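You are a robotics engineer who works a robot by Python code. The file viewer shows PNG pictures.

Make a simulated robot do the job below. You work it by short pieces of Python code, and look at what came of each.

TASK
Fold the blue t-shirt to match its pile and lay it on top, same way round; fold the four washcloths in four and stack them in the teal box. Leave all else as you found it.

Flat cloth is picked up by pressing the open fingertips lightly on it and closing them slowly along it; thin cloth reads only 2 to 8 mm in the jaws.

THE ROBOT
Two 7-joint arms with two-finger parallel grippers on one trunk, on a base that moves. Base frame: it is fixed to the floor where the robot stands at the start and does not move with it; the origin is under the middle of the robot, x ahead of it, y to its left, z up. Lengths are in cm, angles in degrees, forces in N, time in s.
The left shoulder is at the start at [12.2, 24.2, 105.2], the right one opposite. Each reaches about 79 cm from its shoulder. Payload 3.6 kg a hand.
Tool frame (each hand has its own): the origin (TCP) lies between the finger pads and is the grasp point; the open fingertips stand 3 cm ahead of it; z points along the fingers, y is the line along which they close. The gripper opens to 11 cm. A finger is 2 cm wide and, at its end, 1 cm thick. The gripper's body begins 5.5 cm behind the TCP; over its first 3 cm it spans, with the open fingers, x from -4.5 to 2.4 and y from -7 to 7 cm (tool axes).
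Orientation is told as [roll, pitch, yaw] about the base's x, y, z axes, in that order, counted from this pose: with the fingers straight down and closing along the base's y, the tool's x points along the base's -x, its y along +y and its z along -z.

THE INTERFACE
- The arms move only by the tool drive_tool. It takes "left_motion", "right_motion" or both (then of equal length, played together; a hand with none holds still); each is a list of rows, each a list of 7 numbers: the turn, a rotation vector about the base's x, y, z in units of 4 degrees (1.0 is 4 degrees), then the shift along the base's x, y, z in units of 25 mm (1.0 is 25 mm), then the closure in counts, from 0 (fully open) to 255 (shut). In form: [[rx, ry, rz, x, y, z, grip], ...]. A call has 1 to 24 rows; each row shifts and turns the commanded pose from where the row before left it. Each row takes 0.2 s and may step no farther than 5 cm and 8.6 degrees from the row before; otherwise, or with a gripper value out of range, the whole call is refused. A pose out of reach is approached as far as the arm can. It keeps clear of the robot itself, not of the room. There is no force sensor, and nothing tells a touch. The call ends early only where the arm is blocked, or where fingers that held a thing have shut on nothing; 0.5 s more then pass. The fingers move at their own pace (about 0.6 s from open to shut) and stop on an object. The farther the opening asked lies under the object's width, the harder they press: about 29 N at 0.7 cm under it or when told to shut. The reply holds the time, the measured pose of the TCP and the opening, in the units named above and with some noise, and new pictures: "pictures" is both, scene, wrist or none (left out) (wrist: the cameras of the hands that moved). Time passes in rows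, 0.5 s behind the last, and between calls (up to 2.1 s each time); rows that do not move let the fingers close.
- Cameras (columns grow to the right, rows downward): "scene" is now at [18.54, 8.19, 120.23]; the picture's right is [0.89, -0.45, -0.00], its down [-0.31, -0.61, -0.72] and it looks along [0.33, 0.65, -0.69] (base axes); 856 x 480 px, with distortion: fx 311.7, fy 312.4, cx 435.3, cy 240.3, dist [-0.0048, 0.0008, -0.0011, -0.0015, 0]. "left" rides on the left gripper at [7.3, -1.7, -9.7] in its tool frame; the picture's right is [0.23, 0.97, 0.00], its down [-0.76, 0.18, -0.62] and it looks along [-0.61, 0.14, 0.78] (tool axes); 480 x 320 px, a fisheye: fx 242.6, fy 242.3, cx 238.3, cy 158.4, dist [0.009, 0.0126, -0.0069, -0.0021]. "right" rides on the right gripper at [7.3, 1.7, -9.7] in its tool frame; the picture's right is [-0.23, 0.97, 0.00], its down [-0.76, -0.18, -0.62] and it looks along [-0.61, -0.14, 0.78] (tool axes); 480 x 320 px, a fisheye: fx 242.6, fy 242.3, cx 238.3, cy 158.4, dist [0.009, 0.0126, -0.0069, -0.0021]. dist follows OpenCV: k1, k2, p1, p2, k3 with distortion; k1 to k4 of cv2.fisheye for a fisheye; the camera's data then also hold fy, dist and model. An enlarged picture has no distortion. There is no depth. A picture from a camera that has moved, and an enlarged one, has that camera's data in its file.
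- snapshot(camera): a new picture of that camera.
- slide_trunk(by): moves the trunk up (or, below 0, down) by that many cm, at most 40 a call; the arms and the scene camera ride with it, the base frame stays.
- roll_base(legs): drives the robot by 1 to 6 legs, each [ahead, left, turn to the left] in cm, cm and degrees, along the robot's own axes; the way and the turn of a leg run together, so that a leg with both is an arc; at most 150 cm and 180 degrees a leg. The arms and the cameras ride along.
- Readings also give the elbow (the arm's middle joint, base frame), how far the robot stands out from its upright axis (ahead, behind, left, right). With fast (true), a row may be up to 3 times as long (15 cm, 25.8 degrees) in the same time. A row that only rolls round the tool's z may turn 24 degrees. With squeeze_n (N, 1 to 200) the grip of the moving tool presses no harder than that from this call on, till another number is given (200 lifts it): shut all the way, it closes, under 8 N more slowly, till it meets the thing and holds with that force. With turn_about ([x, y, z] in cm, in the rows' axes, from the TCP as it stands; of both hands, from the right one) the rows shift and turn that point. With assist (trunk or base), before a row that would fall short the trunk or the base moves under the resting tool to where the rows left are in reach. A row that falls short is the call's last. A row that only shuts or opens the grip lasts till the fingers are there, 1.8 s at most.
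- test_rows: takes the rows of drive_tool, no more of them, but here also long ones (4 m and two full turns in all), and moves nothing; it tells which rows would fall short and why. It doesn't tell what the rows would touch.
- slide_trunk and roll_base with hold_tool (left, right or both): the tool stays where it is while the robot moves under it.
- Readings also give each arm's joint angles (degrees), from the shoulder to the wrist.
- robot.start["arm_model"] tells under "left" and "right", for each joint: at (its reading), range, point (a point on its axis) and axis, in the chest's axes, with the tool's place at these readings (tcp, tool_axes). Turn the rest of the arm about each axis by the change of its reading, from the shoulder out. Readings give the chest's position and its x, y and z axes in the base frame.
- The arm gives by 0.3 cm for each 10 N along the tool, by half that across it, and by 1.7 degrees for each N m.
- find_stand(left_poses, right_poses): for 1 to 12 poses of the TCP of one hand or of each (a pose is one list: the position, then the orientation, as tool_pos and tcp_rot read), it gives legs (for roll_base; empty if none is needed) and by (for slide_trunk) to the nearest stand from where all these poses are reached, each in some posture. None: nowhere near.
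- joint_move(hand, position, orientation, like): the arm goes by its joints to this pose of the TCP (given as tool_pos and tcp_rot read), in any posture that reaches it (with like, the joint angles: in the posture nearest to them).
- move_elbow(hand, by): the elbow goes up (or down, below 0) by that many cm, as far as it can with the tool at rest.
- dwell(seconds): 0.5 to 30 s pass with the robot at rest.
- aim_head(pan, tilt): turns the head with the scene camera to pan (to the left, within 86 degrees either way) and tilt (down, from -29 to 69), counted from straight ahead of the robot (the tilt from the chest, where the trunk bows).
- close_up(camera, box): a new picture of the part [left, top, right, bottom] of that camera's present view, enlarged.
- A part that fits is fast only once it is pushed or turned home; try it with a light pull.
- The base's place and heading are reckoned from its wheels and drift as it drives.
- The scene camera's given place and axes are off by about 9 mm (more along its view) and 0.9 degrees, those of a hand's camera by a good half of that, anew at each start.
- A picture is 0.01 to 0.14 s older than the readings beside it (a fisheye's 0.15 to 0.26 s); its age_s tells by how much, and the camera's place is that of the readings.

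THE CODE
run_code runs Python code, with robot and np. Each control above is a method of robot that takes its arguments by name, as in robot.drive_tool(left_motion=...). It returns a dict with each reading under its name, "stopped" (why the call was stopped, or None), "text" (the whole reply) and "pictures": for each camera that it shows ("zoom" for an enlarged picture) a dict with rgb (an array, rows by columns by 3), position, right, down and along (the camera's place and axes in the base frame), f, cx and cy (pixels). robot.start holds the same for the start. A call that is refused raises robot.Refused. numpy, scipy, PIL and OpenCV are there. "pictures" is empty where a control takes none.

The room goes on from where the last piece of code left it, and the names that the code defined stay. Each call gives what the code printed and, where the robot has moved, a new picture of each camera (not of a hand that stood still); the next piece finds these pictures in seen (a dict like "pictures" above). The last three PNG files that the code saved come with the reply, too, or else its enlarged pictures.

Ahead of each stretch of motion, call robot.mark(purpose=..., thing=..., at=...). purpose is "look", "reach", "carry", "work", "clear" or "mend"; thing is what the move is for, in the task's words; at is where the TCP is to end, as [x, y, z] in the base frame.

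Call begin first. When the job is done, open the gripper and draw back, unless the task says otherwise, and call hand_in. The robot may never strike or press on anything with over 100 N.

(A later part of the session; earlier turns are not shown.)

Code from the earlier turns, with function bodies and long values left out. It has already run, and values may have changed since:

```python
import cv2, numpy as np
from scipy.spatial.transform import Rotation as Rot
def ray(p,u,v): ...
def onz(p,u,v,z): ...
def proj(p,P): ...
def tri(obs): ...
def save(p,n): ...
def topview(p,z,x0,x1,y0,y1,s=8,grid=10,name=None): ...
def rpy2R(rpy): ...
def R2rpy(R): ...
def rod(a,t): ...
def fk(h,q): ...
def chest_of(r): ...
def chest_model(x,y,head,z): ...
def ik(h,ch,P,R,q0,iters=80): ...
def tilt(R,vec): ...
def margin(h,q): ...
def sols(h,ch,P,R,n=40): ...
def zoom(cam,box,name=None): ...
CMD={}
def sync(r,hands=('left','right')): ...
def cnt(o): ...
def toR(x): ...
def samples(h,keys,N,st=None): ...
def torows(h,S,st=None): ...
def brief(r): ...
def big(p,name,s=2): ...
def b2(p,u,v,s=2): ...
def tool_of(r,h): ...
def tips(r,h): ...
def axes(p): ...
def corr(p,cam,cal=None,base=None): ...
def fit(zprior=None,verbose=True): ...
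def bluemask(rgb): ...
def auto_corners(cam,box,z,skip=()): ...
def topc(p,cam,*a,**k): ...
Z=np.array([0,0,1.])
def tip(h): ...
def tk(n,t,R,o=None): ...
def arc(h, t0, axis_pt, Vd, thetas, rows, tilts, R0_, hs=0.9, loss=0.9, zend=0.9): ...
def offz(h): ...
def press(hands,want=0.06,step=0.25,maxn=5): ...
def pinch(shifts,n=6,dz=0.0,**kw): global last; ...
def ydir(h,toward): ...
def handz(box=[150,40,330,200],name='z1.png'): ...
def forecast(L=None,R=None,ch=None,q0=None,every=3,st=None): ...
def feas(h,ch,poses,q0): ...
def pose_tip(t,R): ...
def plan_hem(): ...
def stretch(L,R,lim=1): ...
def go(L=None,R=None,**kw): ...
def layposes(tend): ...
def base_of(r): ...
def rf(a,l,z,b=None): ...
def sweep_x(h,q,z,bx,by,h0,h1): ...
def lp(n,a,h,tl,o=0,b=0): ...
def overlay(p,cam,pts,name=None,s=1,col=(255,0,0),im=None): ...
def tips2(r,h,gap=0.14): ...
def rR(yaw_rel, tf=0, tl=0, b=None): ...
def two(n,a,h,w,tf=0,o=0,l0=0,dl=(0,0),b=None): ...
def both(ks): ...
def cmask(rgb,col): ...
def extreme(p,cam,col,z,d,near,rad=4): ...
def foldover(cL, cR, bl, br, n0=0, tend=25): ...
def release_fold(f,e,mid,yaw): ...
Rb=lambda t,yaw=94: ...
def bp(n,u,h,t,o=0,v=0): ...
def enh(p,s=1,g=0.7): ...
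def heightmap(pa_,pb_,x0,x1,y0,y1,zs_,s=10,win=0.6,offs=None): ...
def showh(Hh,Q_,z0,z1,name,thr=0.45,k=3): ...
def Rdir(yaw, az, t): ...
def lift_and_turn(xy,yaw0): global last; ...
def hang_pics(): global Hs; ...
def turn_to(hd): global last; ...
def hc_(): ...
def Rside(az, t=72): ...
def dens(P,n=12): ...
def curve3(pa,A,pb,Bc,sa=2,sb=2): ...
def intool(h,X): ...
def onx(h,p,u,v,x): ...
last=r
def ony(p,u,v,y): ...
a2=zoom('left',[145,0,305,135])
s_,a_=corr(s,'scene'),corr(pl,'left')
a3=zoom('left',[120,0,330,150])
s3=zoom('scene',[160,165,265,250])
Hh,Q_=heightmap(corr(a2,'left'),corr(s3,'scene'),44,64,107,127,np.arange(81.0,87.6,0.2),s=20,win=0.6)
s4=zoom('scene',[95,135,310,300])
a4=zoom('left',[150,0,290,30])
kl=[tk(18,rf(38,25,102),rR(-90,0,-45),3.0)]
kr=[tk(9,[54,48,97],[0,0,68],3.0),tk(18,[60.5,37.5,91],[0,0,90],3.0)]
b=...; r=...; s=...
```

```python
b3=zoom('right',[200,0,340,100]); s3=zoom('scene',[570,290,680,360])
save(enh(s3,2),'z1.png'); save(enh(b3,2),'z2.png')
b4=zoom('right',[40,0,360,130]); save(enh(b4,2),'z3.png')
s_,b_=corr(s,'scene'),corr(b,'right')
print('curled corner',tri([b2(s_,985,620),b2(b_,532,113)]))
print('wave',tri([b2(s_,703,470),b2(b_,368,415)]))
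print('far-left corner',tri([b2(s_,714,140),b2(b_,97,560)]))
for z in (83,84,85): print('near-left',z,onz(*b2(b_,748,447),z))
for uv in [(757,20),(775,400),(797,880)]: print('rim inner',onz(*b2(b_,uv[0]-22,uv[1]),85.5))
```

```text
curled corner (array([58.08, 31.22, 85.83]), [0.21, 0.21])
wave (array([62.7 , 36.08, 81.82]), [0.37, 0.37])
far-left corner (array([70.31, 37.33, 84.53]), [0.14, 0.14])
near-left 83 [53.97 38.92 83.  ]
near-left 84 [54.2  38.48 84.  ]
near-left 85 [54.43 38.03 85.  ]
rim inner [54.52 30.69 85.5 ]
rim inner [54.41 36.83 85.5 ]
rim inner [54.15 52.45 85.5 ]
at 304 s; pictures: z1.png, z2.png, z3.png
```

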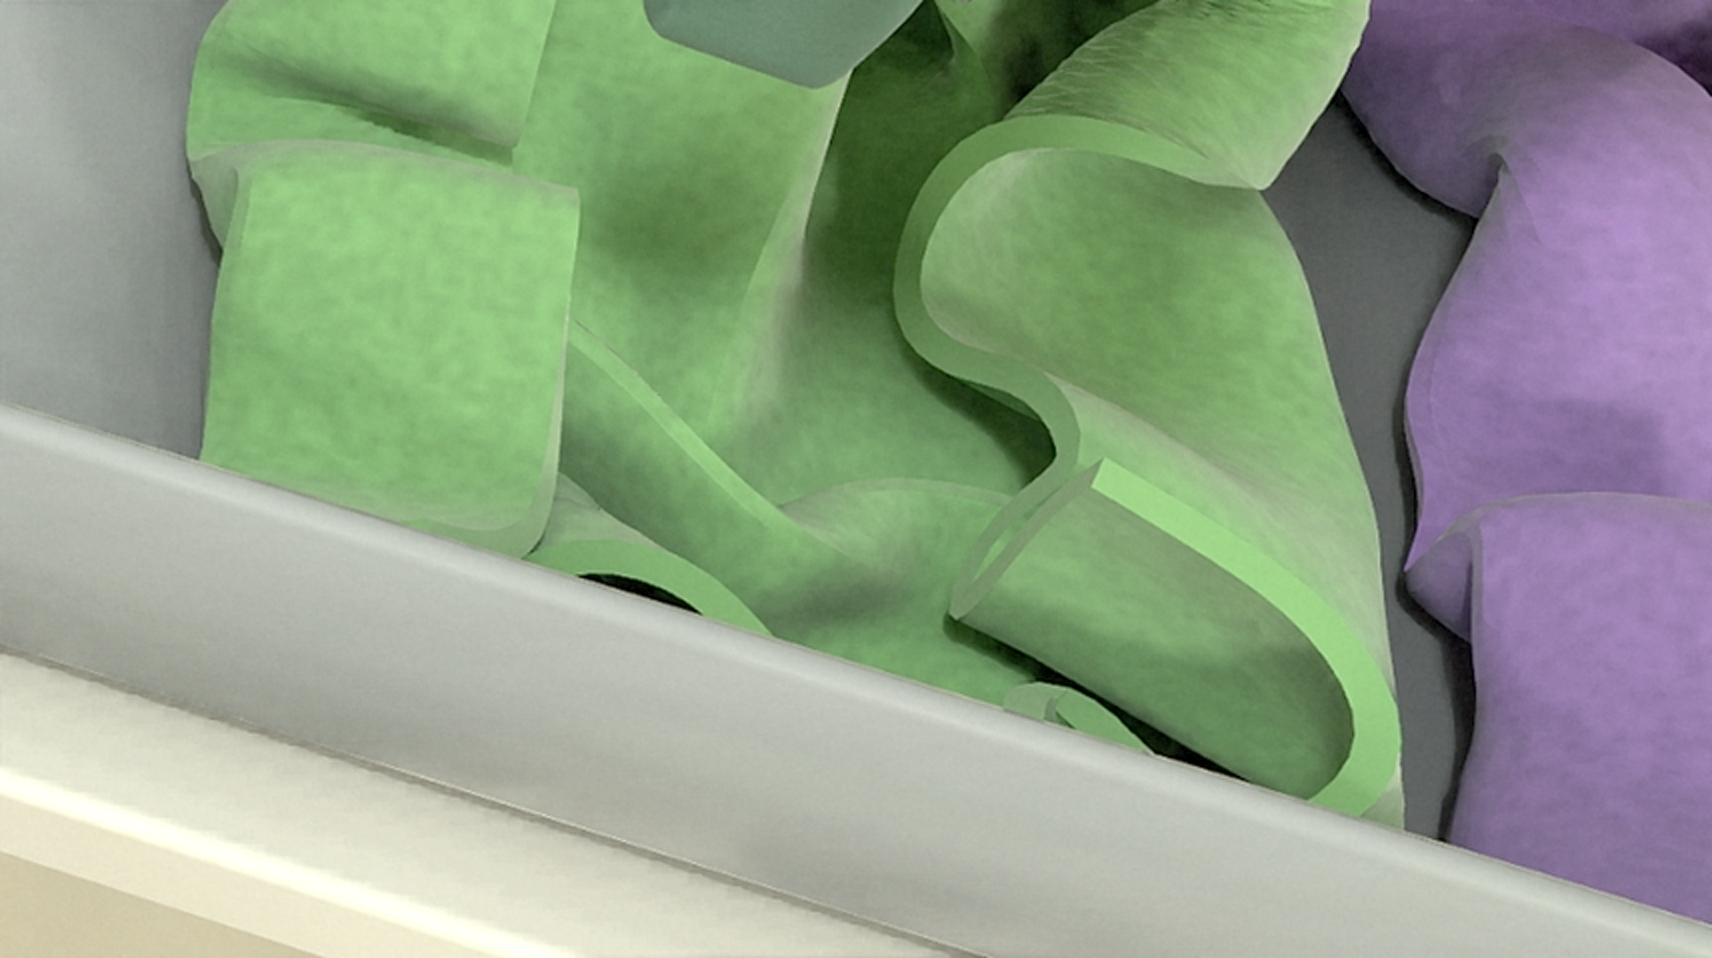

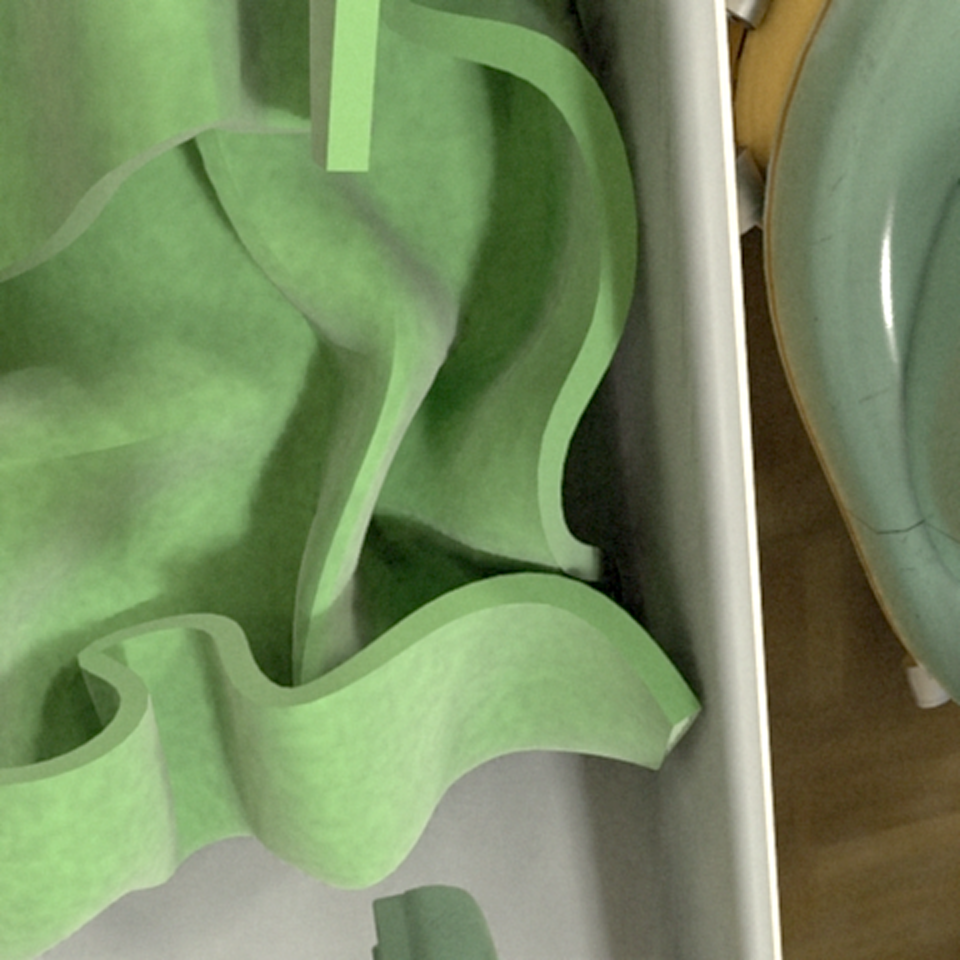

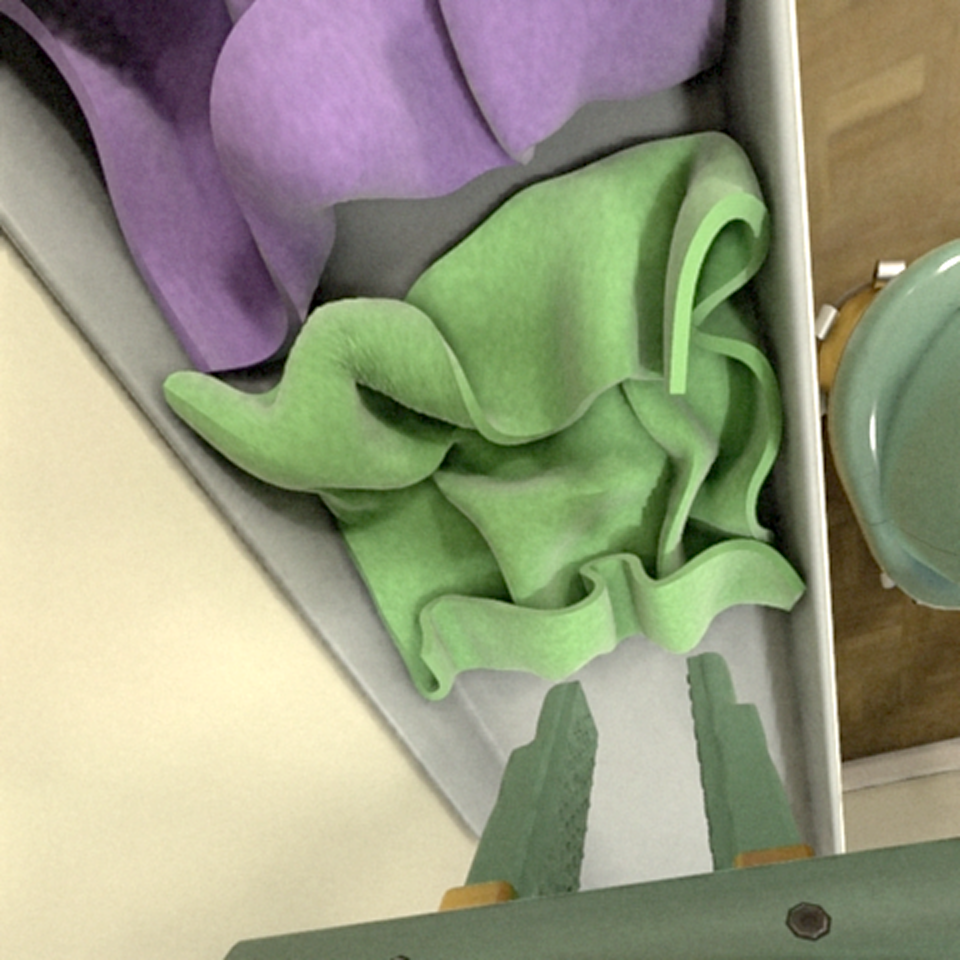

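```python
s3_,b4_=corr(s3,'scene'),corr(b4,'right')
E=curve3(b4_,[(678,392),(681,340),(686,290),(697,245),(715,215),(740,203)],s3_,[(1097,472),(1200,535),(1290,600),(1350,660),(1378,730),(1360,790),(1330,812)])
print(tri([b2(s3_,1097,472),b2(b4_,678,392)]))
print('bottom of vertical edge',tri([b2(s3_,955,612),b2(b4_,668,378)]))
print([ (j['range']) for j in robot.start['arm_model']['right']['joints']] if 'joints' in robot.start['arm_model']['right'] else robot.start['arm_model']['right'])
for yw in (250,265):
    kr=[tk(22,[58.1,30.3,88],[0,0,90+(yw-90)*0.999],2.2)]
    kr=[tk(11,[59,33.5,90.5],[0,0,(90+yw)/2],2.6),tk(22,[58.1,30.3,88],[0,0,yw],2.2),tk(25,[58.1,30.3,83.8],[0,0,yw],2.2)]
    q=forecast(None,kr,every=11)
```

```text
(678, 392) [58. 31. 86.] 0.02 4
(681, 340) [57.6 29.9 85.9] 0.01 16
(686, 290) [57.3 29.  85.7] 0.01 27
(697, 245) [56.9 28.3 85.4] 0.01 40
(715, 215) [56.2 27.8 84.4] 0.0 58
(740, 203) [55.7 27.9 84.9] 0.16 60
(array([58.07, 31.19, 85.81]), [0.21, 0.21])
bottom of vertical edge (array([58.1 , 30.91, 81.71]), [0.1, 0.1])
{'at': [135.87, 2.4, -82.01, 104.84, -95.68, 111.01, -111.21], 'range': [[-66.0, 170.0], [-23.0, 147.0], [-147.0, 147.0], [2.0, 144.0], [-164.0, 164.0], [-164.0, 164.0], [-172.0, 172.0]], 'point': [[1.93, -17.38, 0.01], [1.93, -24.19, 0.01], [8.43, -24.58, 6.73], [23.41, -22.61, 22.77], [23.04, -13.08, 24.32], [18.21, 5.86, 23.11], [19.81, 5.83, 17.85]], 'axis': [[0.0, -1.0, -0.0001], [0.7182, 0.0001, -0.6958], [0.6952, -0.042, 0.7176], [-0.7153, -0.139, 0.6849], [-0.2467, 0.9671, -0.0614], [-0.6255, 0.3122, -0.715], [0.2911, -0.0058, -0.9567]], 'slides': [False, False, False, False, False, False, False], 'tcp': [23.74, 5.75, 4.94], 'tool_axes': [[-0.9567, 0.0023, -0.2911], [0.0039, 1.0, -0.0049], [0.2911, -0.0058, -0.9567]],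 '_ax': array([[ 0.  , -1.  , -0.  ],
       [ 0.72,  0.  , -0.7 ],
       [ 0.7 , -0.04,  0.72],
       [-0.72, -0.14,  0.68],
       [-0.25,  0.97, -0.06],
       [-0.63,  0.31, -0.72],
       [ 0.29, -0.01, -0.96]]), '_pt': array([[  1.93, -17.38,   0.01],
       [  1.93, -24.19,   0.01],
       [  8.43, -24.58,   6.73],
       [ 23.41, -22.61,  22.77],
       [ 23.04, -13.08,  24.32],
       [ 18.21,   5.86,  23.11],
       [ 19.81,   5.83,  17.85]])}
right 11 [ 102   74 -111  126  108  -91  -68] err 0.0 elbow [ 49.   7. 120.]
right 22 [  96   80 -110  127  102  -87 -153] err 0.0 elbow [ 47.   5. 119.]
right 25 [  91   77 -113  124   94  -79 -154] err 0.0 elbow [ 48.   6. 118.]
right elbow max x 52.5 min z 117.9
right 11 [ 102   75 -111  126  108  -91  -75] err 0.0 elbow [ 49.   7. 120.]
right 22 [  96   80 -109  127  102  -87 -168] err 0.0 elbow [ 47.   5. 119.]
right 25 [  90   78 -112  124   94  -79 -169] err 0.0 elbow [ 48.   6. 118.]
right elbow max x 52.5 min z 117.8
at 304 s; pictures: none, as the robot has not moved
```

```python
C=np.array([58.07,31.19,85.8]); yw=252; u=np.array([np.cos(np.radians(yw)),np.sin(np.radians(yw)),0]); G=C+1.05*u
kr=[tk(10,[59,33.5,90.2],[0,0,(90+yw)/2],2.5),tk(20,[G[0],G[1],87.2],[0,0,yw],2.0)]
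r=go(None,kr,test=True)
if 'every row is in reach' in r['text']:
    robot.mark(purpose='reach',thing='green washcloth (a corner)',at=[float(G[0]),float(G[1]),86.8])
    r=go(None,kr)
    b=zoom('right',[160,20,320,180]); s=zoom('scene',[590,270,710,370])
    save(enh(s,2),'z1.png'); save(enh(b,2),'z2.png')
```

```text
right max step 0.54 max turn 8.2
every row is in reach
t 308.6 stopped None
  left [36.49, 89.67, 104.09] [-0.1, -45.6, -67.4] open 3.2 off [ 0.11 -0.05 -0.03] 0.7 q [87, 84, -84, 119, 149, -75, -46] elb [3, 105, 119]
  right [57.82, 30.2, 90.14] [-0.1, 0.0, -107.5] open 2.06 off [ 0.07  0.01 -0.06] 0.5 q [95, 80, -111, 127, 100, -86, -156] elb [47, 5, 119]
at 309 s; pictures: scene, right, z1.png, z2.png
```

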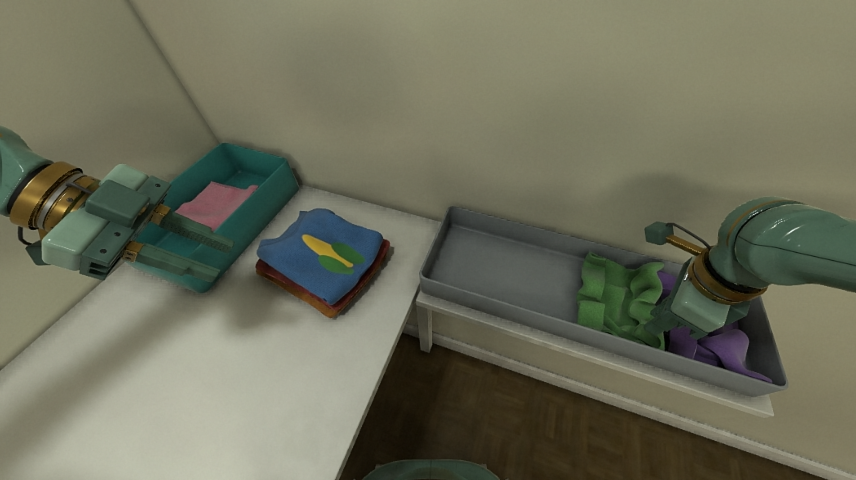

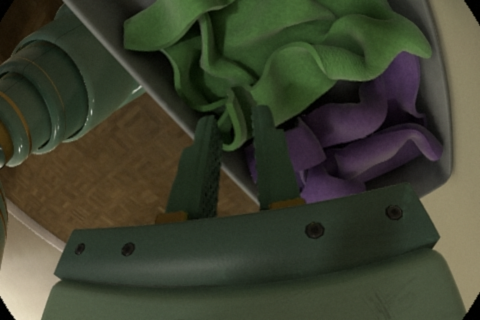

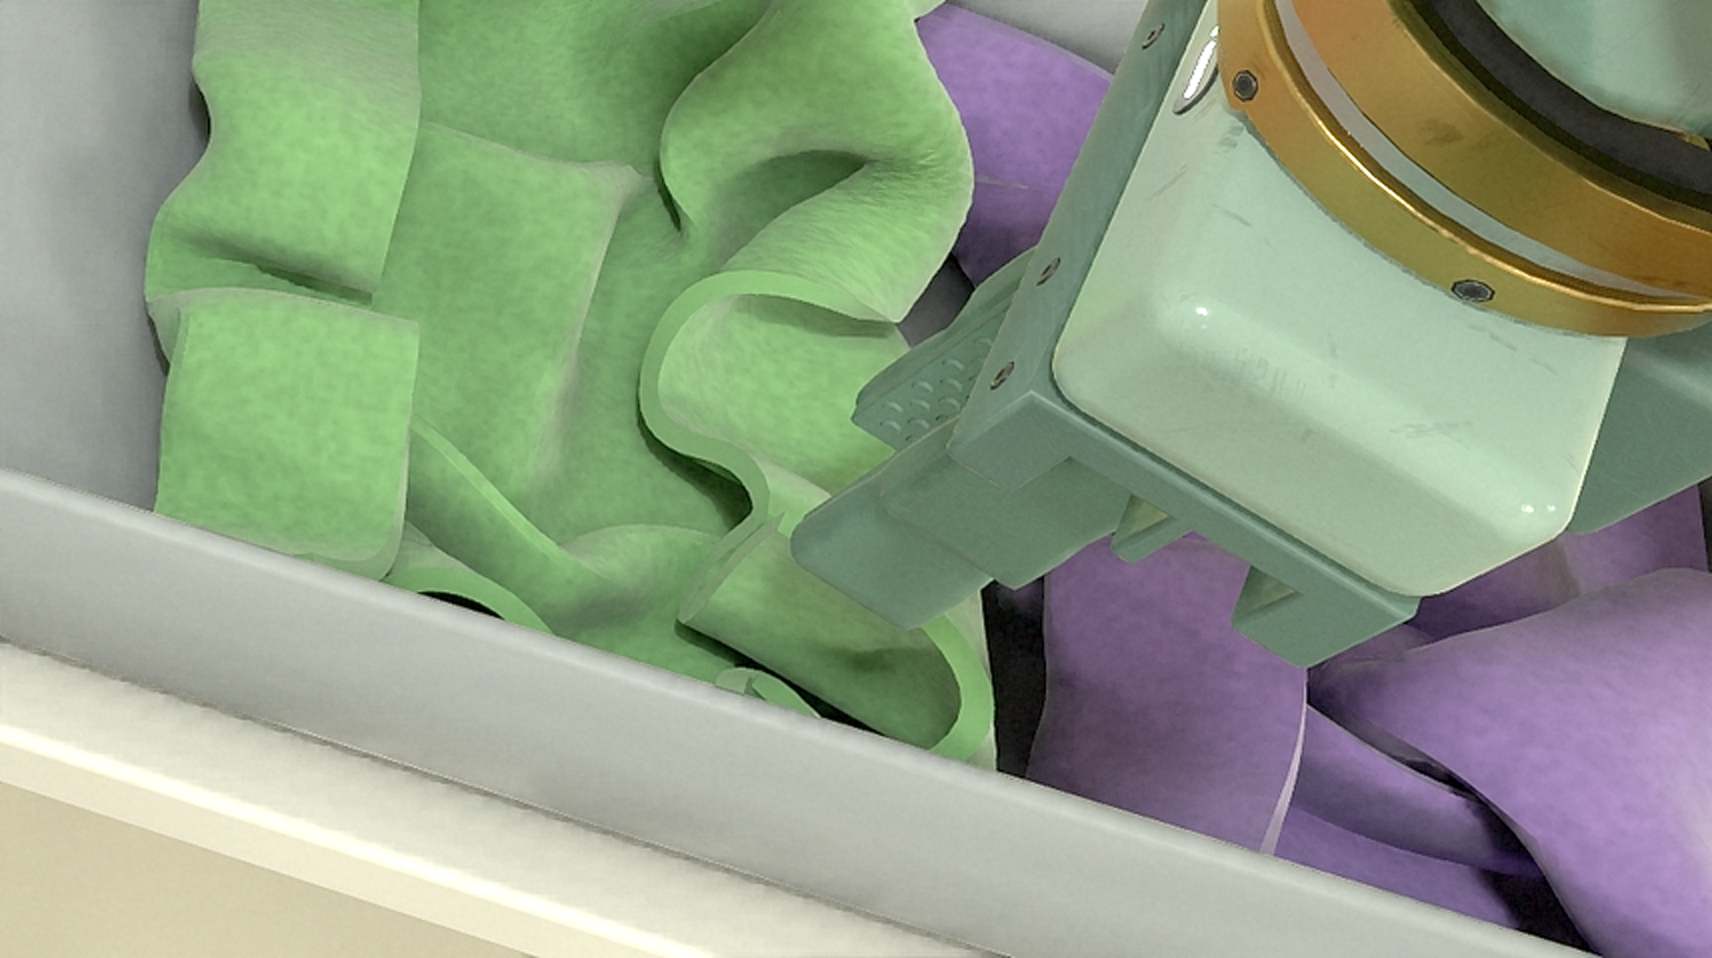

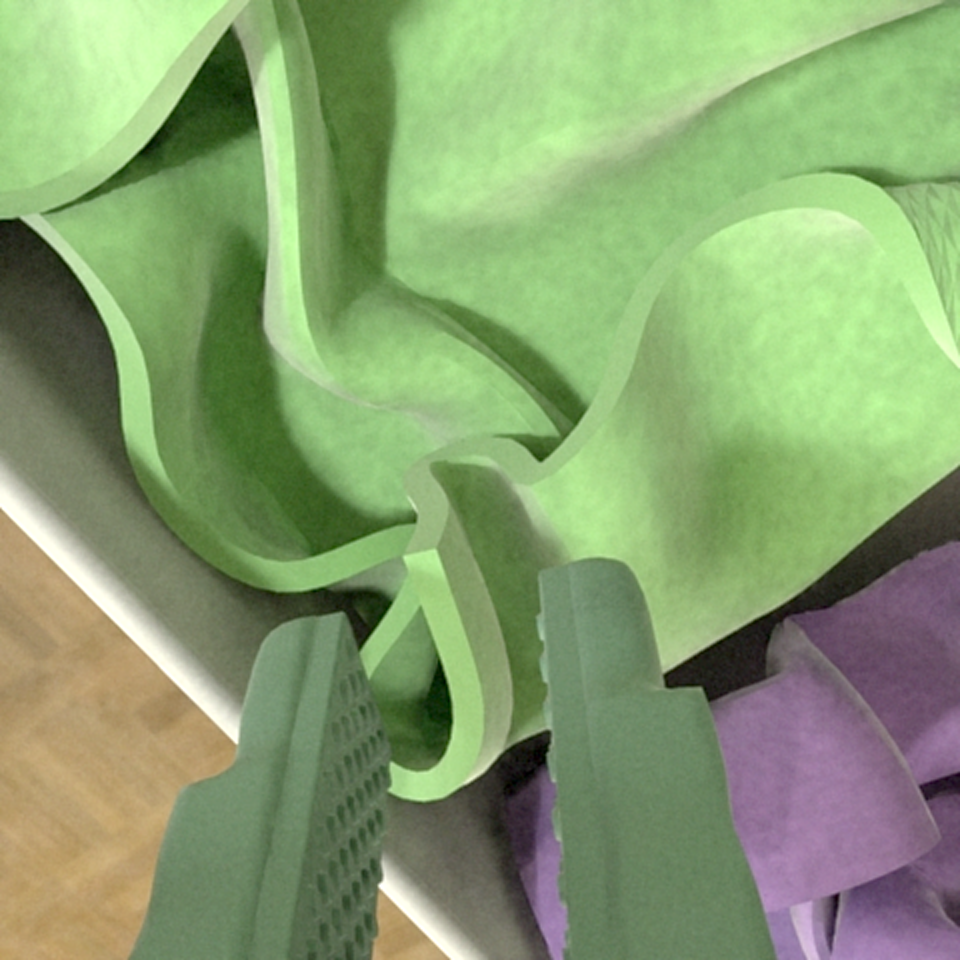

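```python
b_=corr(b,'right'); s_=corr(s,'scene')
X,e=tri([b2(b_,421,553),b2(b4_,678,392)]); print(X,e,intool('right',X))
X2,e=tri([b2(b_,421,553),b2(s3_,1097,472)]); print(X2,e,intool('right',X2))
for z in (85.4,85.8):
    print(z,[np.round(intool('right',onz(*b2(b_,u,v),z)),2) for u,v in [(421,553),(440,620),(465,700)]])
```

```text
[57.85 31.07 85.86] [0.1, 0.1] [ 0.84 -0.23  4.28]
[57.92 31.44 86.29] [0.13, 0.13] [ 1.22 -0.27  3.85]
85.4 [array([ 0.63, -0.41,  4.74]), array([-0.35, -0.42,  4.74]), array([-1.64, -0.41,  4.74])]
85.8 [array([ 0.83, -0.34,  4.34]), array([-0.13, -0.35,  4.34]), array([-1.38, -0.34,  4.34])]
at 309 s; pictures: none, as the robot has not moved
```

```python
Rg=CMD['right']['R']; t0=tip('right'); G=t0+Rg@np.array([-0.2,-0.3,0]); G[2]=83.75
r=go(None,[tk(1,[G[0],G[1],86.5],Rg,2.0),tk(4,G,Rg,2.0)])
r=pinch({'right':[0,0,0]},n=3)
b=zoom('right',[160,20,320,180]); save(enh(b,2),'z1.png')
if 0.15<r['right_opening']<0.45:
    robot.mark(purpose='carry',thing='green washcloth (to the table)',at=[float(v) for v in rf(39,-2,131)])
    r=go(None,[tk(3,G+[0.5,0.5,3],Rg,0),tk(9,G+[2.0,2.5,13],[0,0,215],0)])
    s=zoom('scene',[560,200,800,400]); b=zoom('right',[130,0,350,200]); save(enh(s,2),'z2.png'); save(enh(b,2),'z3.png')
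```

```text
t 309.7 stopped None
  left [36.5, 89.67, 104.09] [-0.1, -45.6, -67.4] open 3.2 off [ 0.12 -0.05 -0.03] 0.7 q [87, 84, -84, 119, 149, -75, -46] elb [2, 105, 119]
  right [57.56, 30.07, 86.67] [-0.1, -0.1, -107.7] open 2.06 off [ 0.16 -0.02 -0.08] 0.3 q [90, 78, -112, 125, 93, -79, -156] elb [48, 6, 118]
t 311.3 stopped None
  left [36.49, 89.67, 104.09] [-0.1, -45.6, -67.4] open 3.2 off [ 0.11 -0.05 -0.03] 0.7 q [87, 84, -84, 119, 149, -75, -46] elb [2, 105, 119]
  right [57.58, 30.09, 86.69] [-0.1, -0.1, -107.7] open 0.29 off [ 0.18 -0.   -0.06] 0.3 q [90, 78, -112, 124, 94, -79, -156] elb [48, 6, 118]
t 313.7 stopped None
  left [36.49, 89.66, 104.1] [-0.1, -45.6, -67.4] open 3.2 off [ 0.11 -0.06 -0.02] 0.7 q [87, 84, -84, 119, 149, -75, -46] elb [2, 105, 119]
  right [59.52, 32.65, 99.73] [0.2, -0.1, -144.6] open 0.27 off [ 0.12  0.06 -0.02] 0.5 q [111, 77, -108, 128, 121, -102, -111] elb [48, 6, 121]
at 314 s; pictures: scene, right, z1.png, z2.png, z3.png
```

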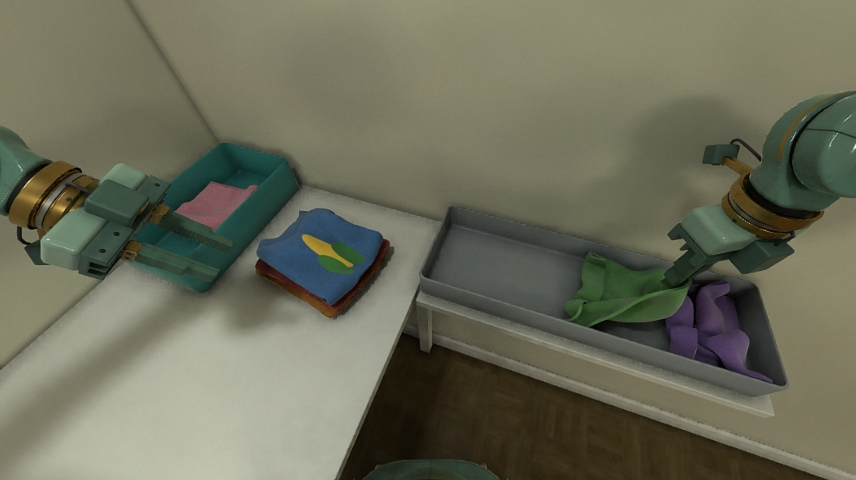

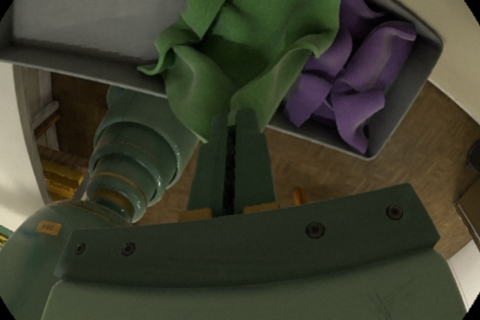

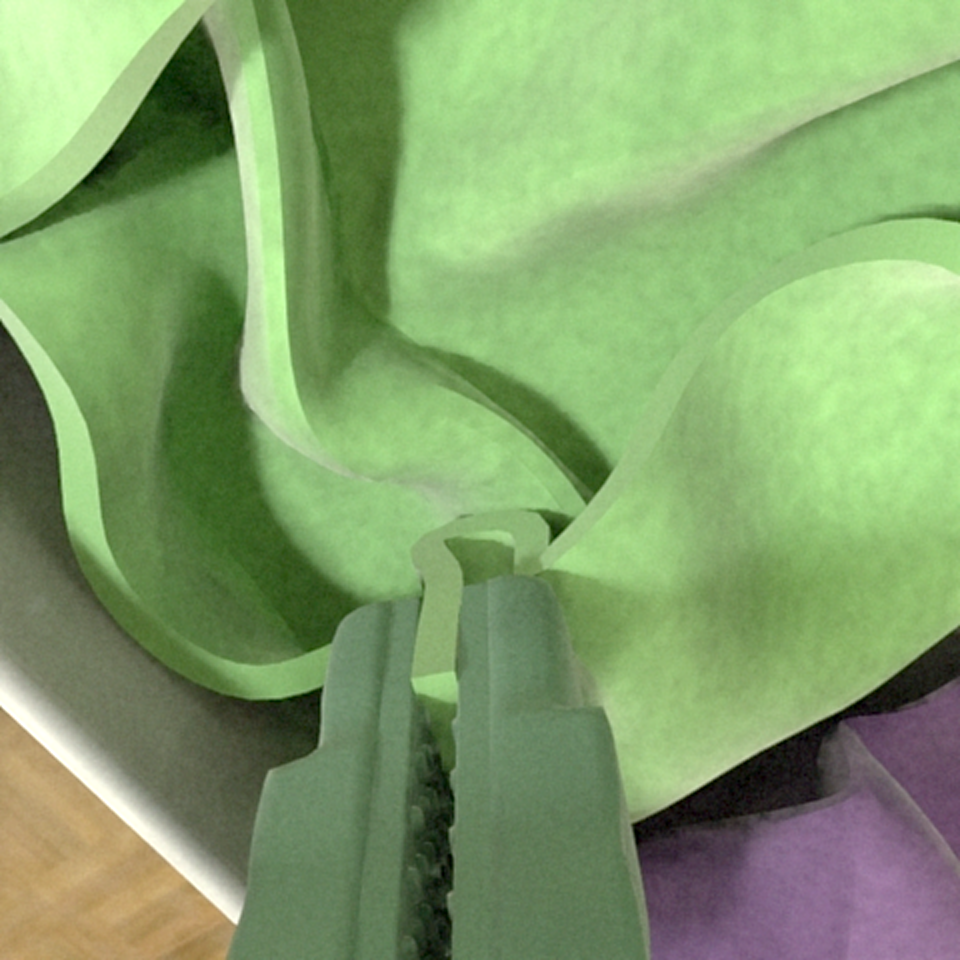

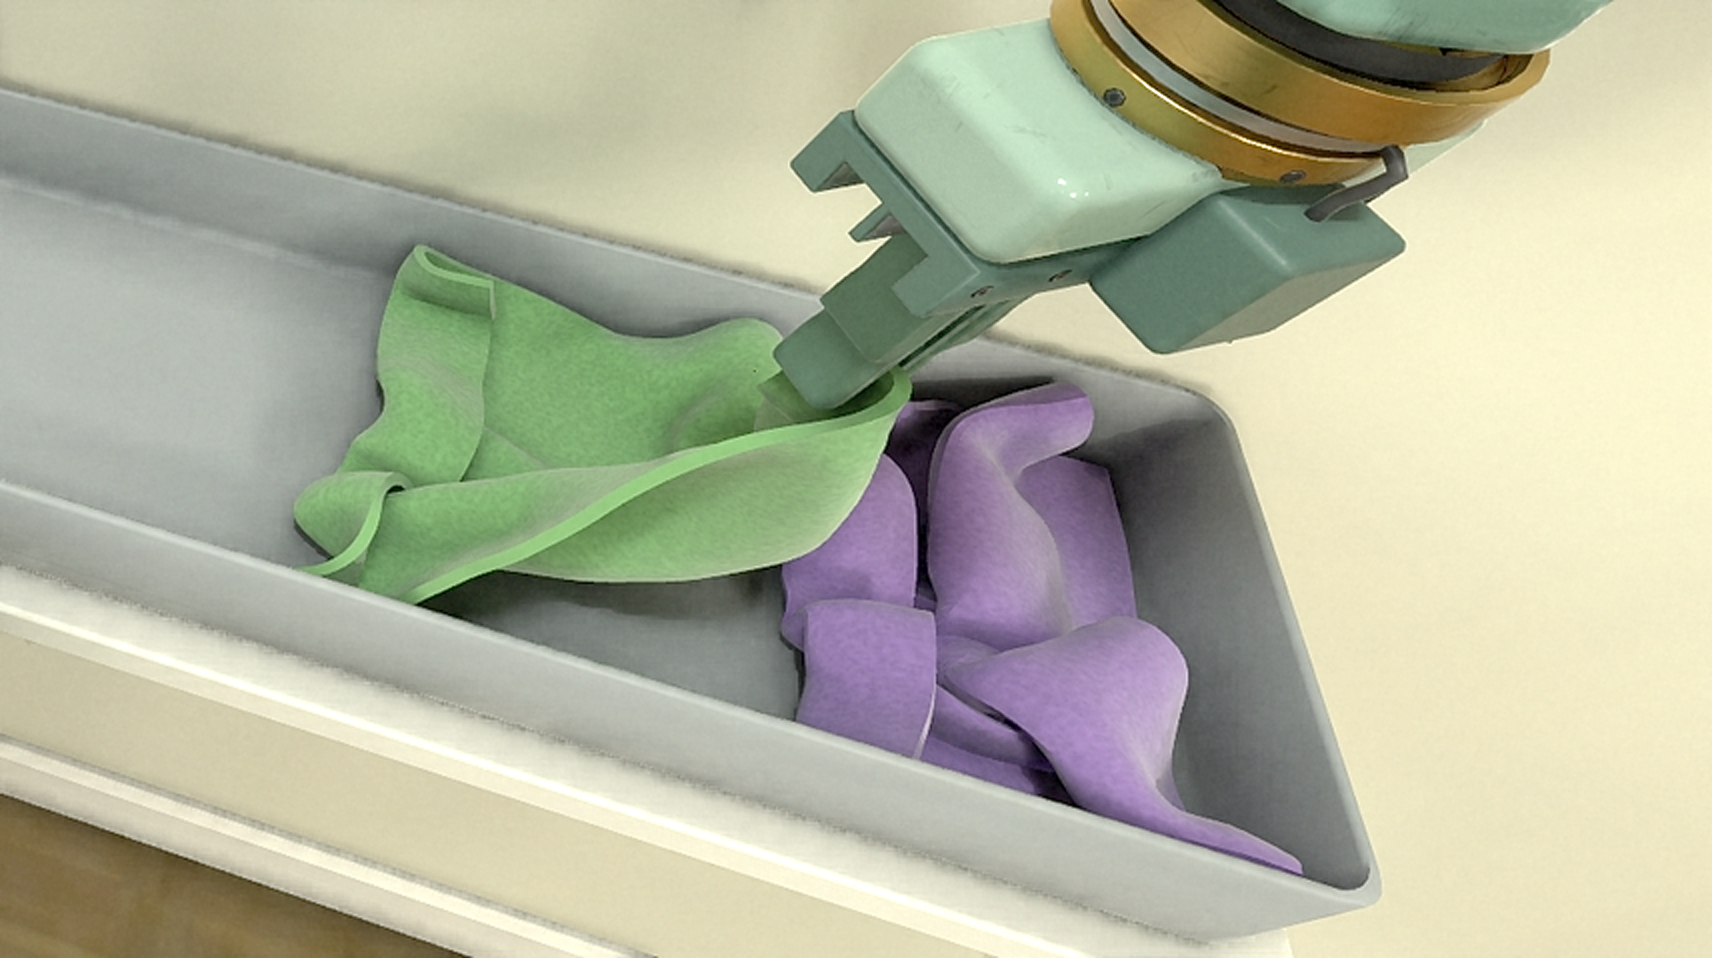

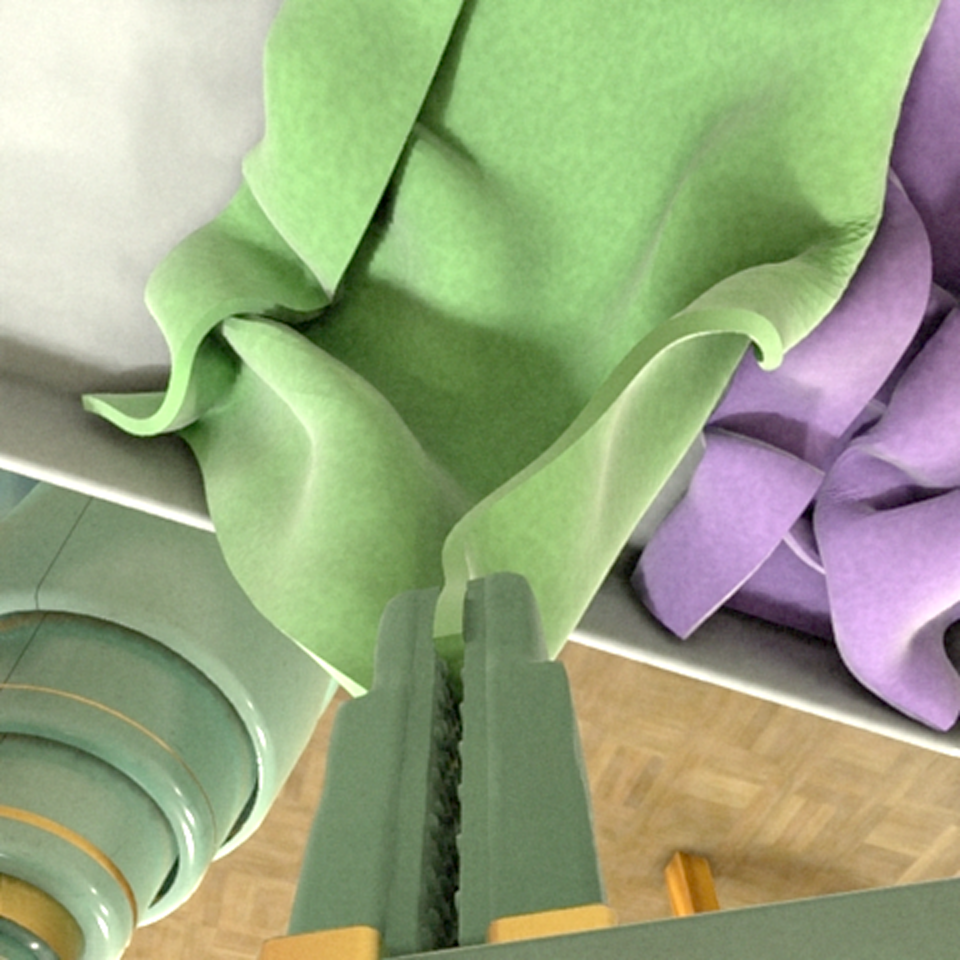

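```python
def lift2(xy,yrel):
    global last
    r=robot.slide_trunk(by=10); last=r; sync(r); R0=CMD['right']['R']
    kr=[tk(6,[xy[0],xy[1],121],R0,0),tk(9,[xy[0]-2,(xy[1]*2+60)/3,127.5],R0,0),tk(15,rf(39,-2,128),rR(yrel),0)]
    kl=[tk(15,rf(38,23,110),rR(-90,0,-45),3.0)]
    q=forecast(kl,kr,every=5); r=go(kl,kr,test=True); b0=base_of(last); sx=sweep_x('right',q['right'],130.3,b0[0],b0[1],b0[2],94); print('sweep',sx)
    if 'every row is in reach' not in r['text'] or sx>68: return False
    r=go(kl,kr); return True
if lift2([59.5,34.0],192):
    turn_to(91.5); hang_pics()
```

```text
left 5 [ 57  78 -54 115 146 -81 -39] err 0.0 elbow [  3. 105. 126.]
left 10 [ 56  77 -55 116 143 -79 -39] err 0.0 elbow [  3. 105. 125.]
left 15 [ 56  76 -55 116 142 -78 -39] err 0.0 elbow [  3. 105. 125.]
left elbow max x 3.3 min z 125.2
right 5 [  99   70  -75  118  151 -135  -92] err 0.0 elbow [ 49.   8. 132.]
right 10 [ 133   44 -102  107  162 -120  -90] err 0.0 elbow [ 51.  18. 145.]
right 15 [ 131   14  -98   92  161 -110  -81] err 0.0 elbow [ 50.  34. 148.]
right elbow max x 51.7 min z 127.8
left max step 0.25 max turn 0.0
right max step 4.6 max turn 0.1
every row is in reach
sweep 59.65513057517528
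t 319.9 stopped None
  left [37.14, 87.89, 112.21] [0.3, -45.0, -67.5] open 3.2 off [-0.02  0.02  0.09] 0.2 q [55, 76, -55, 116, 141, -78, -39] elb [3, 104, 126]
  right [48.6, 63.15, 131.03] [-0.2, 0.1, -145.3] open 0.27 off [ 0.01 -0.11  0.03] 0.2 q [121, 15, -87, 93, 159, -121, -70] elb [53, 35, 145]
[11.84, 49.54, 95.6] None 3.2 0.27
at 323 s; pictures: scene, right, left, z1.png, z2.png, z3.png
```

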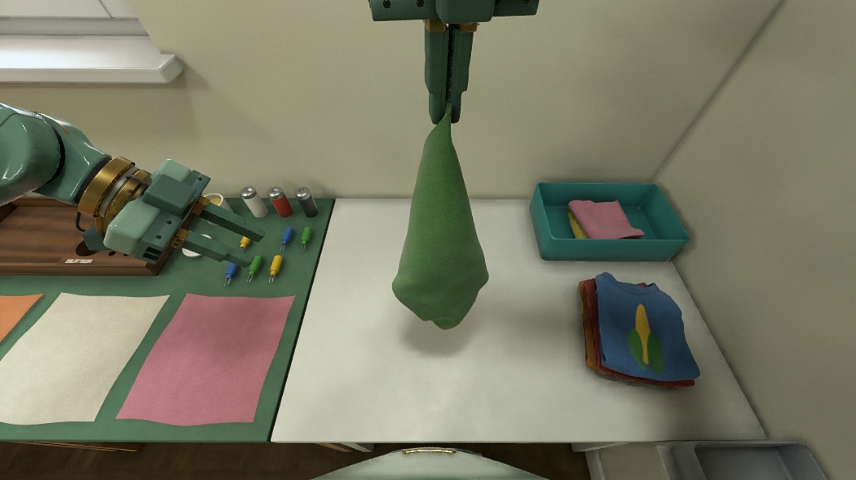

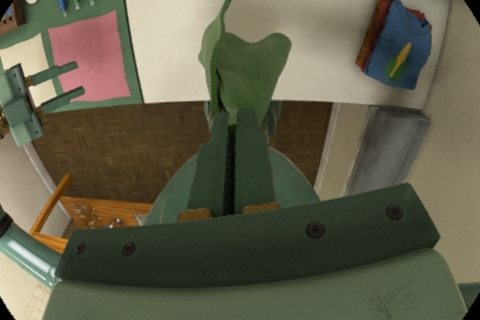

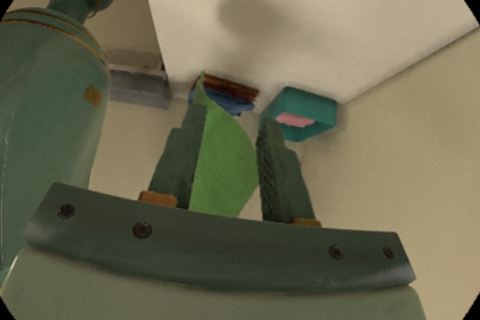

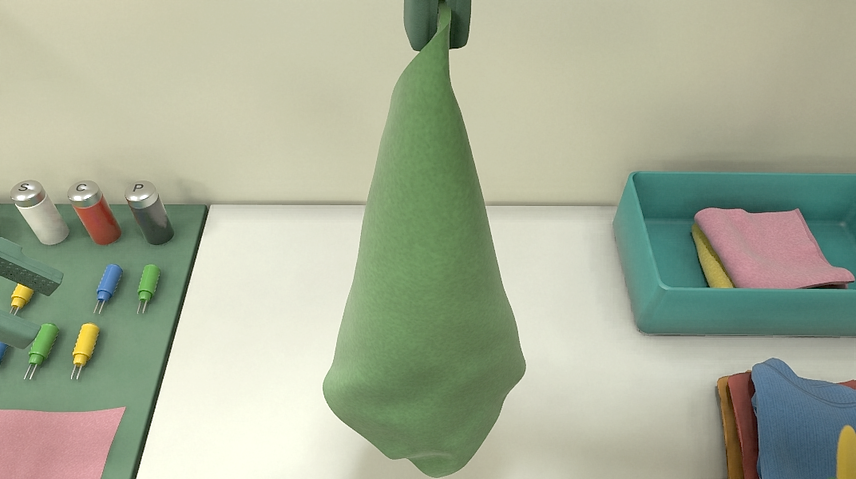

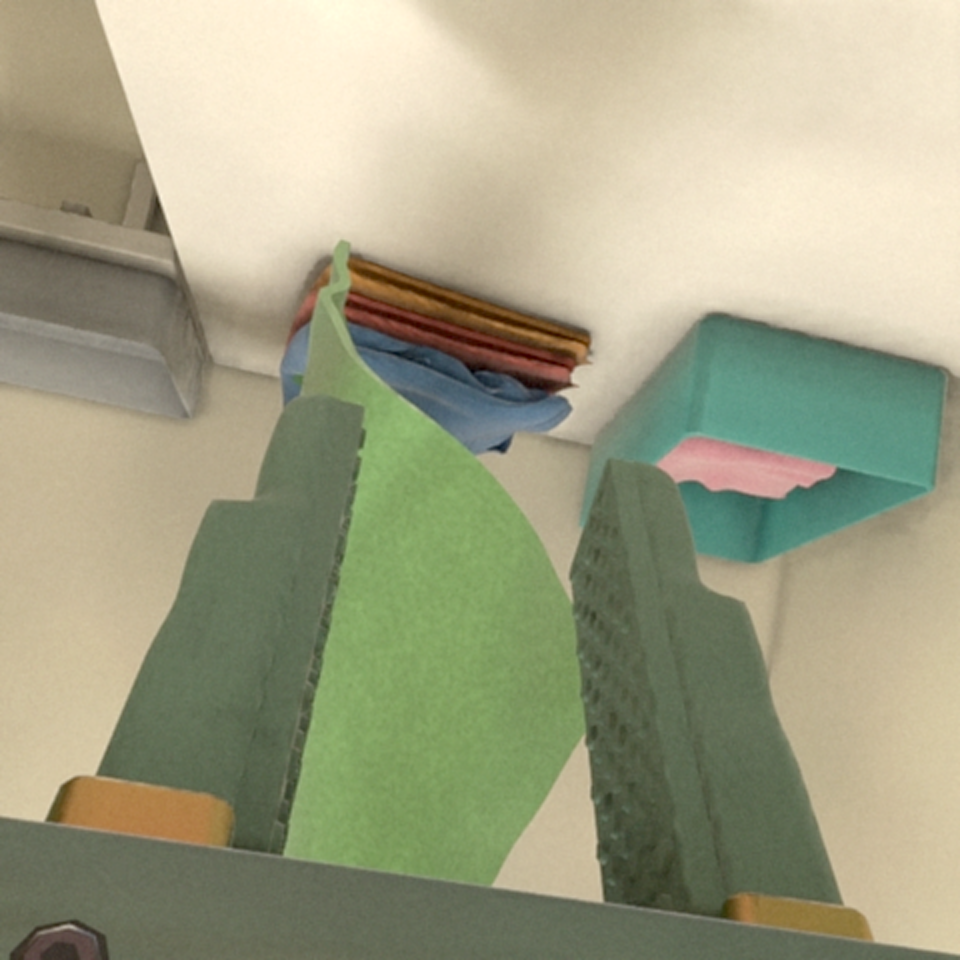

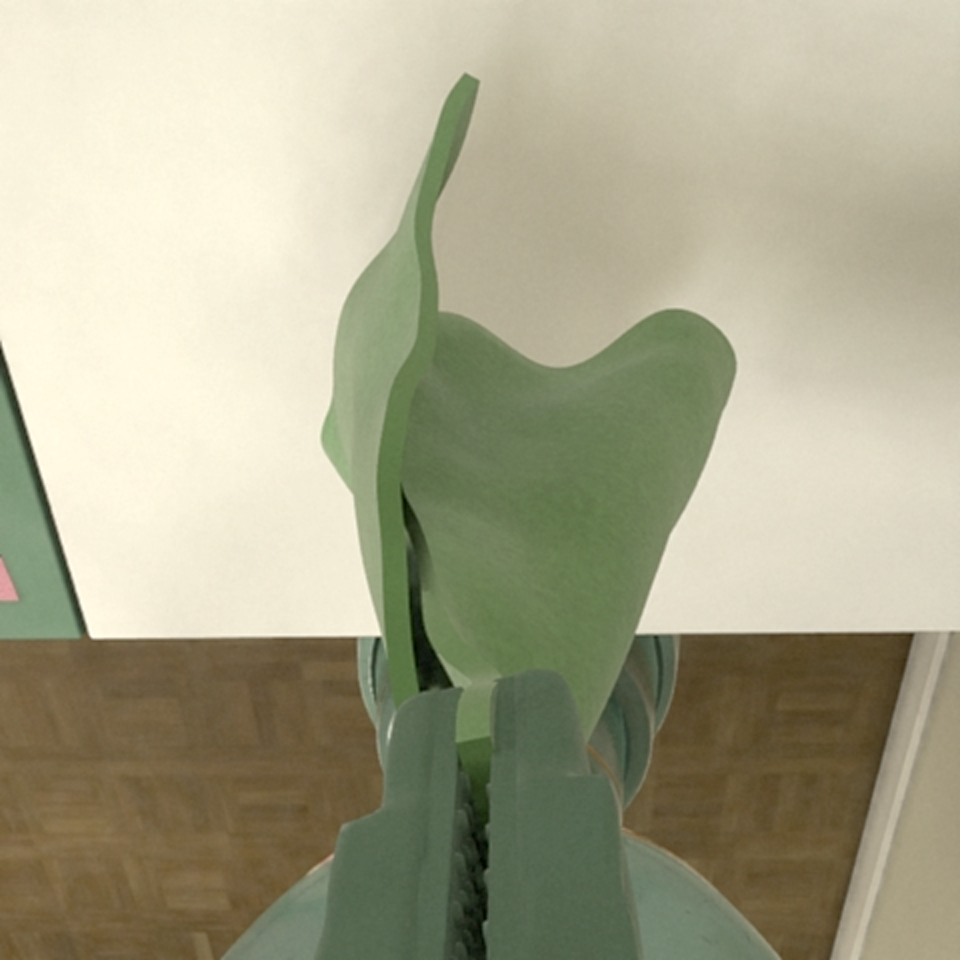

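```python
sc,lc,rc=hc_(); T=tip('right'); print(T, last['right_joint angles'])
B,e=tri([b2(rc,472,77),b2(lc,600,680)]); print(B,e,np.linalg.norm(B-T))
for z in (104,106,108):
    X=onz(*b2(rc,472,77),z); X2=onz(*b2(rc,425,230),z+2); print(z,X,np.linalg.norm(X-T),np.degrees(np.arctan2(*(X-X2)[1::-1])),np.degrees(np.arctan2(*(X-T)[1::-1])))
print(onx('right',*b2(rc,474,740),1.0))
def plan_present(rot,Tn,az,back=8.0,t=62,n=12):
    Bn=Tn+rod(Z*rot)@(B-T) if False else Tn+Rot.from_euler('z',rot,degrees=True).apply(B-T)
    Rn=Rot.from_euler('z',rot,degrees=True).as_matrix()@CMD['right']['R']; Rh=Rot.from_euler('z',rot/2,degrees=True).as_matrix()@CMD['right']['R']
    Rg=Rside(az,t); kl=[tk(n,Bn-back*Rg[:,2]+0.8*Z,Rg,2.4)]; kr=[tk(n//2,(T+Tn)/2,Rh,0),tk(n,Tn,Rn,0)]
    print('B predicted',Bn); return kl,kr,Bn
kl,kr,Bn=plan_present(80,rf(40,-3,128),-10)
q=forecast(kl,kr,every=6); r=go(kl,kr,test=True)
```

```text
[ 10.15  88.52 128.03] [121.2, 15.0, -87.2, 93.1, 158.8, -120.9, -69.6]
[  9.02  95.61 109.67] [0.1, 0.1] 19.711440963152654
104 [  8.81  95.56 104.  ] 25.07595292356665 71.38705207289392 100.762704473188
106 [  8.87  95.61 106.  ] 23.177844326958745 71.42840718025141 100.20084089776353
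108 [  8.94  95.66 108.  ] 21.298689185833524 71.4752861582943 99.64474512888266
[1.   0.03 1.47]
B predicted [  3.75  89.76 109.64]
left 6 [ 59  63 -56 108 147 -83 -40] err 0.0 elbow [-40.  63. 122.]
left 12 [ 62  49 -56  97 154 -88 -42] err 0.0 elbow [-36.  69. 120.]
left elbow max x -36.1 min z 120.1
right 6 [ 113   14  -77   92  160 -134  -99] err 0.0 elbow [ 38.  86. 141.]
right 12 [ 109   14  -73   92  162 -141 -134] err 0.0 elbow [ 38.  86. 139.]
right elbow max x 38.3 min z 139.5
left max step 1.65 max turn 2.4
right max step 0.15 max turn 7.7
every row is in reach
at 326 s; pictures: scene
```

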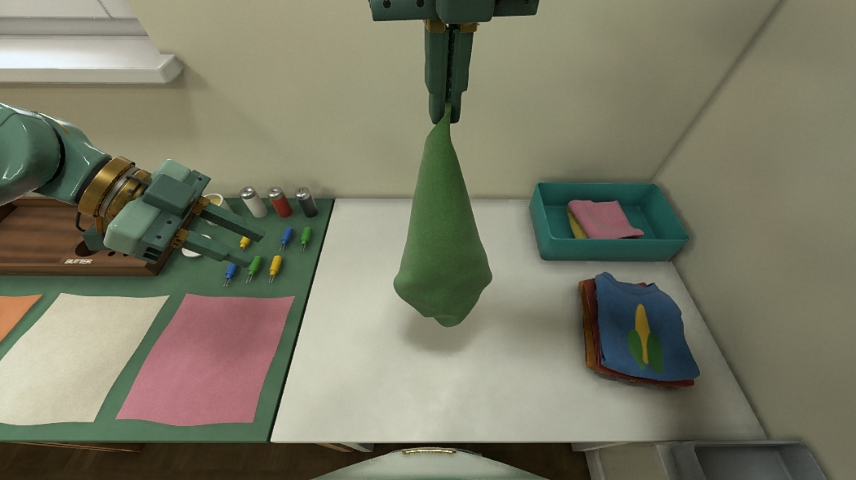

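```python
B=np.array([8.95,95.65,108.3])
kl,kr,Bn=plan_present(100,rf(42,-3,128),-8,back=7.5,n=14)
q=forecast(kl,kr,every=7); r=go(kl,kr,test=True)
if 'every row is in reach' in r['text']:
    robot.mark(purpose='reach',thing='green washcloth (second corner)',at=[float(v) for v in Bn])
    r=go(kl,kr); hang_pics()
```

```text
B predicted [  3.92  89.21 108.27]
left 7 [ 57  64 -56 109 145 -80 -40] err 0.0 elbow [-40.  63. 122.]
left 14 [ 59  51 -56 100 150 -83 -44] err 0.0 elbow [-37.  68. 119.]
left elbow max x -36.6 min z 119.3
right 7 [ 111   13  -75   90  160 -138 -107] err 0.0 elbow [ 37.  86. 140.]
right 14 [ 108   12  -72   87  162 -146 -154] err 0.0 elbow [ 37.  86. 139.]
right elbow max x 38.3 min z 138.7
left max step 1.38 max turn 1.9
right max step 0.3 max turn 8.3
every row is in reach
t 331.4 stopped None
  left [-5.33, 90.46, 113.93] [0.5, -62.0, -8.5] open 2.6 off [-0.06 -0.04 -0.07] 0.2 q [58, 51, -55, 101, 149, -83, -44] elb [-37, 68, 119]
  right [10.74, 91.67, 131.03] [-0.3, 0.4, 27.0] open 0.27 off [0.01 0.03 0.03] 0.4 q [108, 12, -71, 87, 162, -146, -154] elb [37, 87, 139]
at 332 s; pictures: scene, right, left, z1.png, z2.png, z3.png
```

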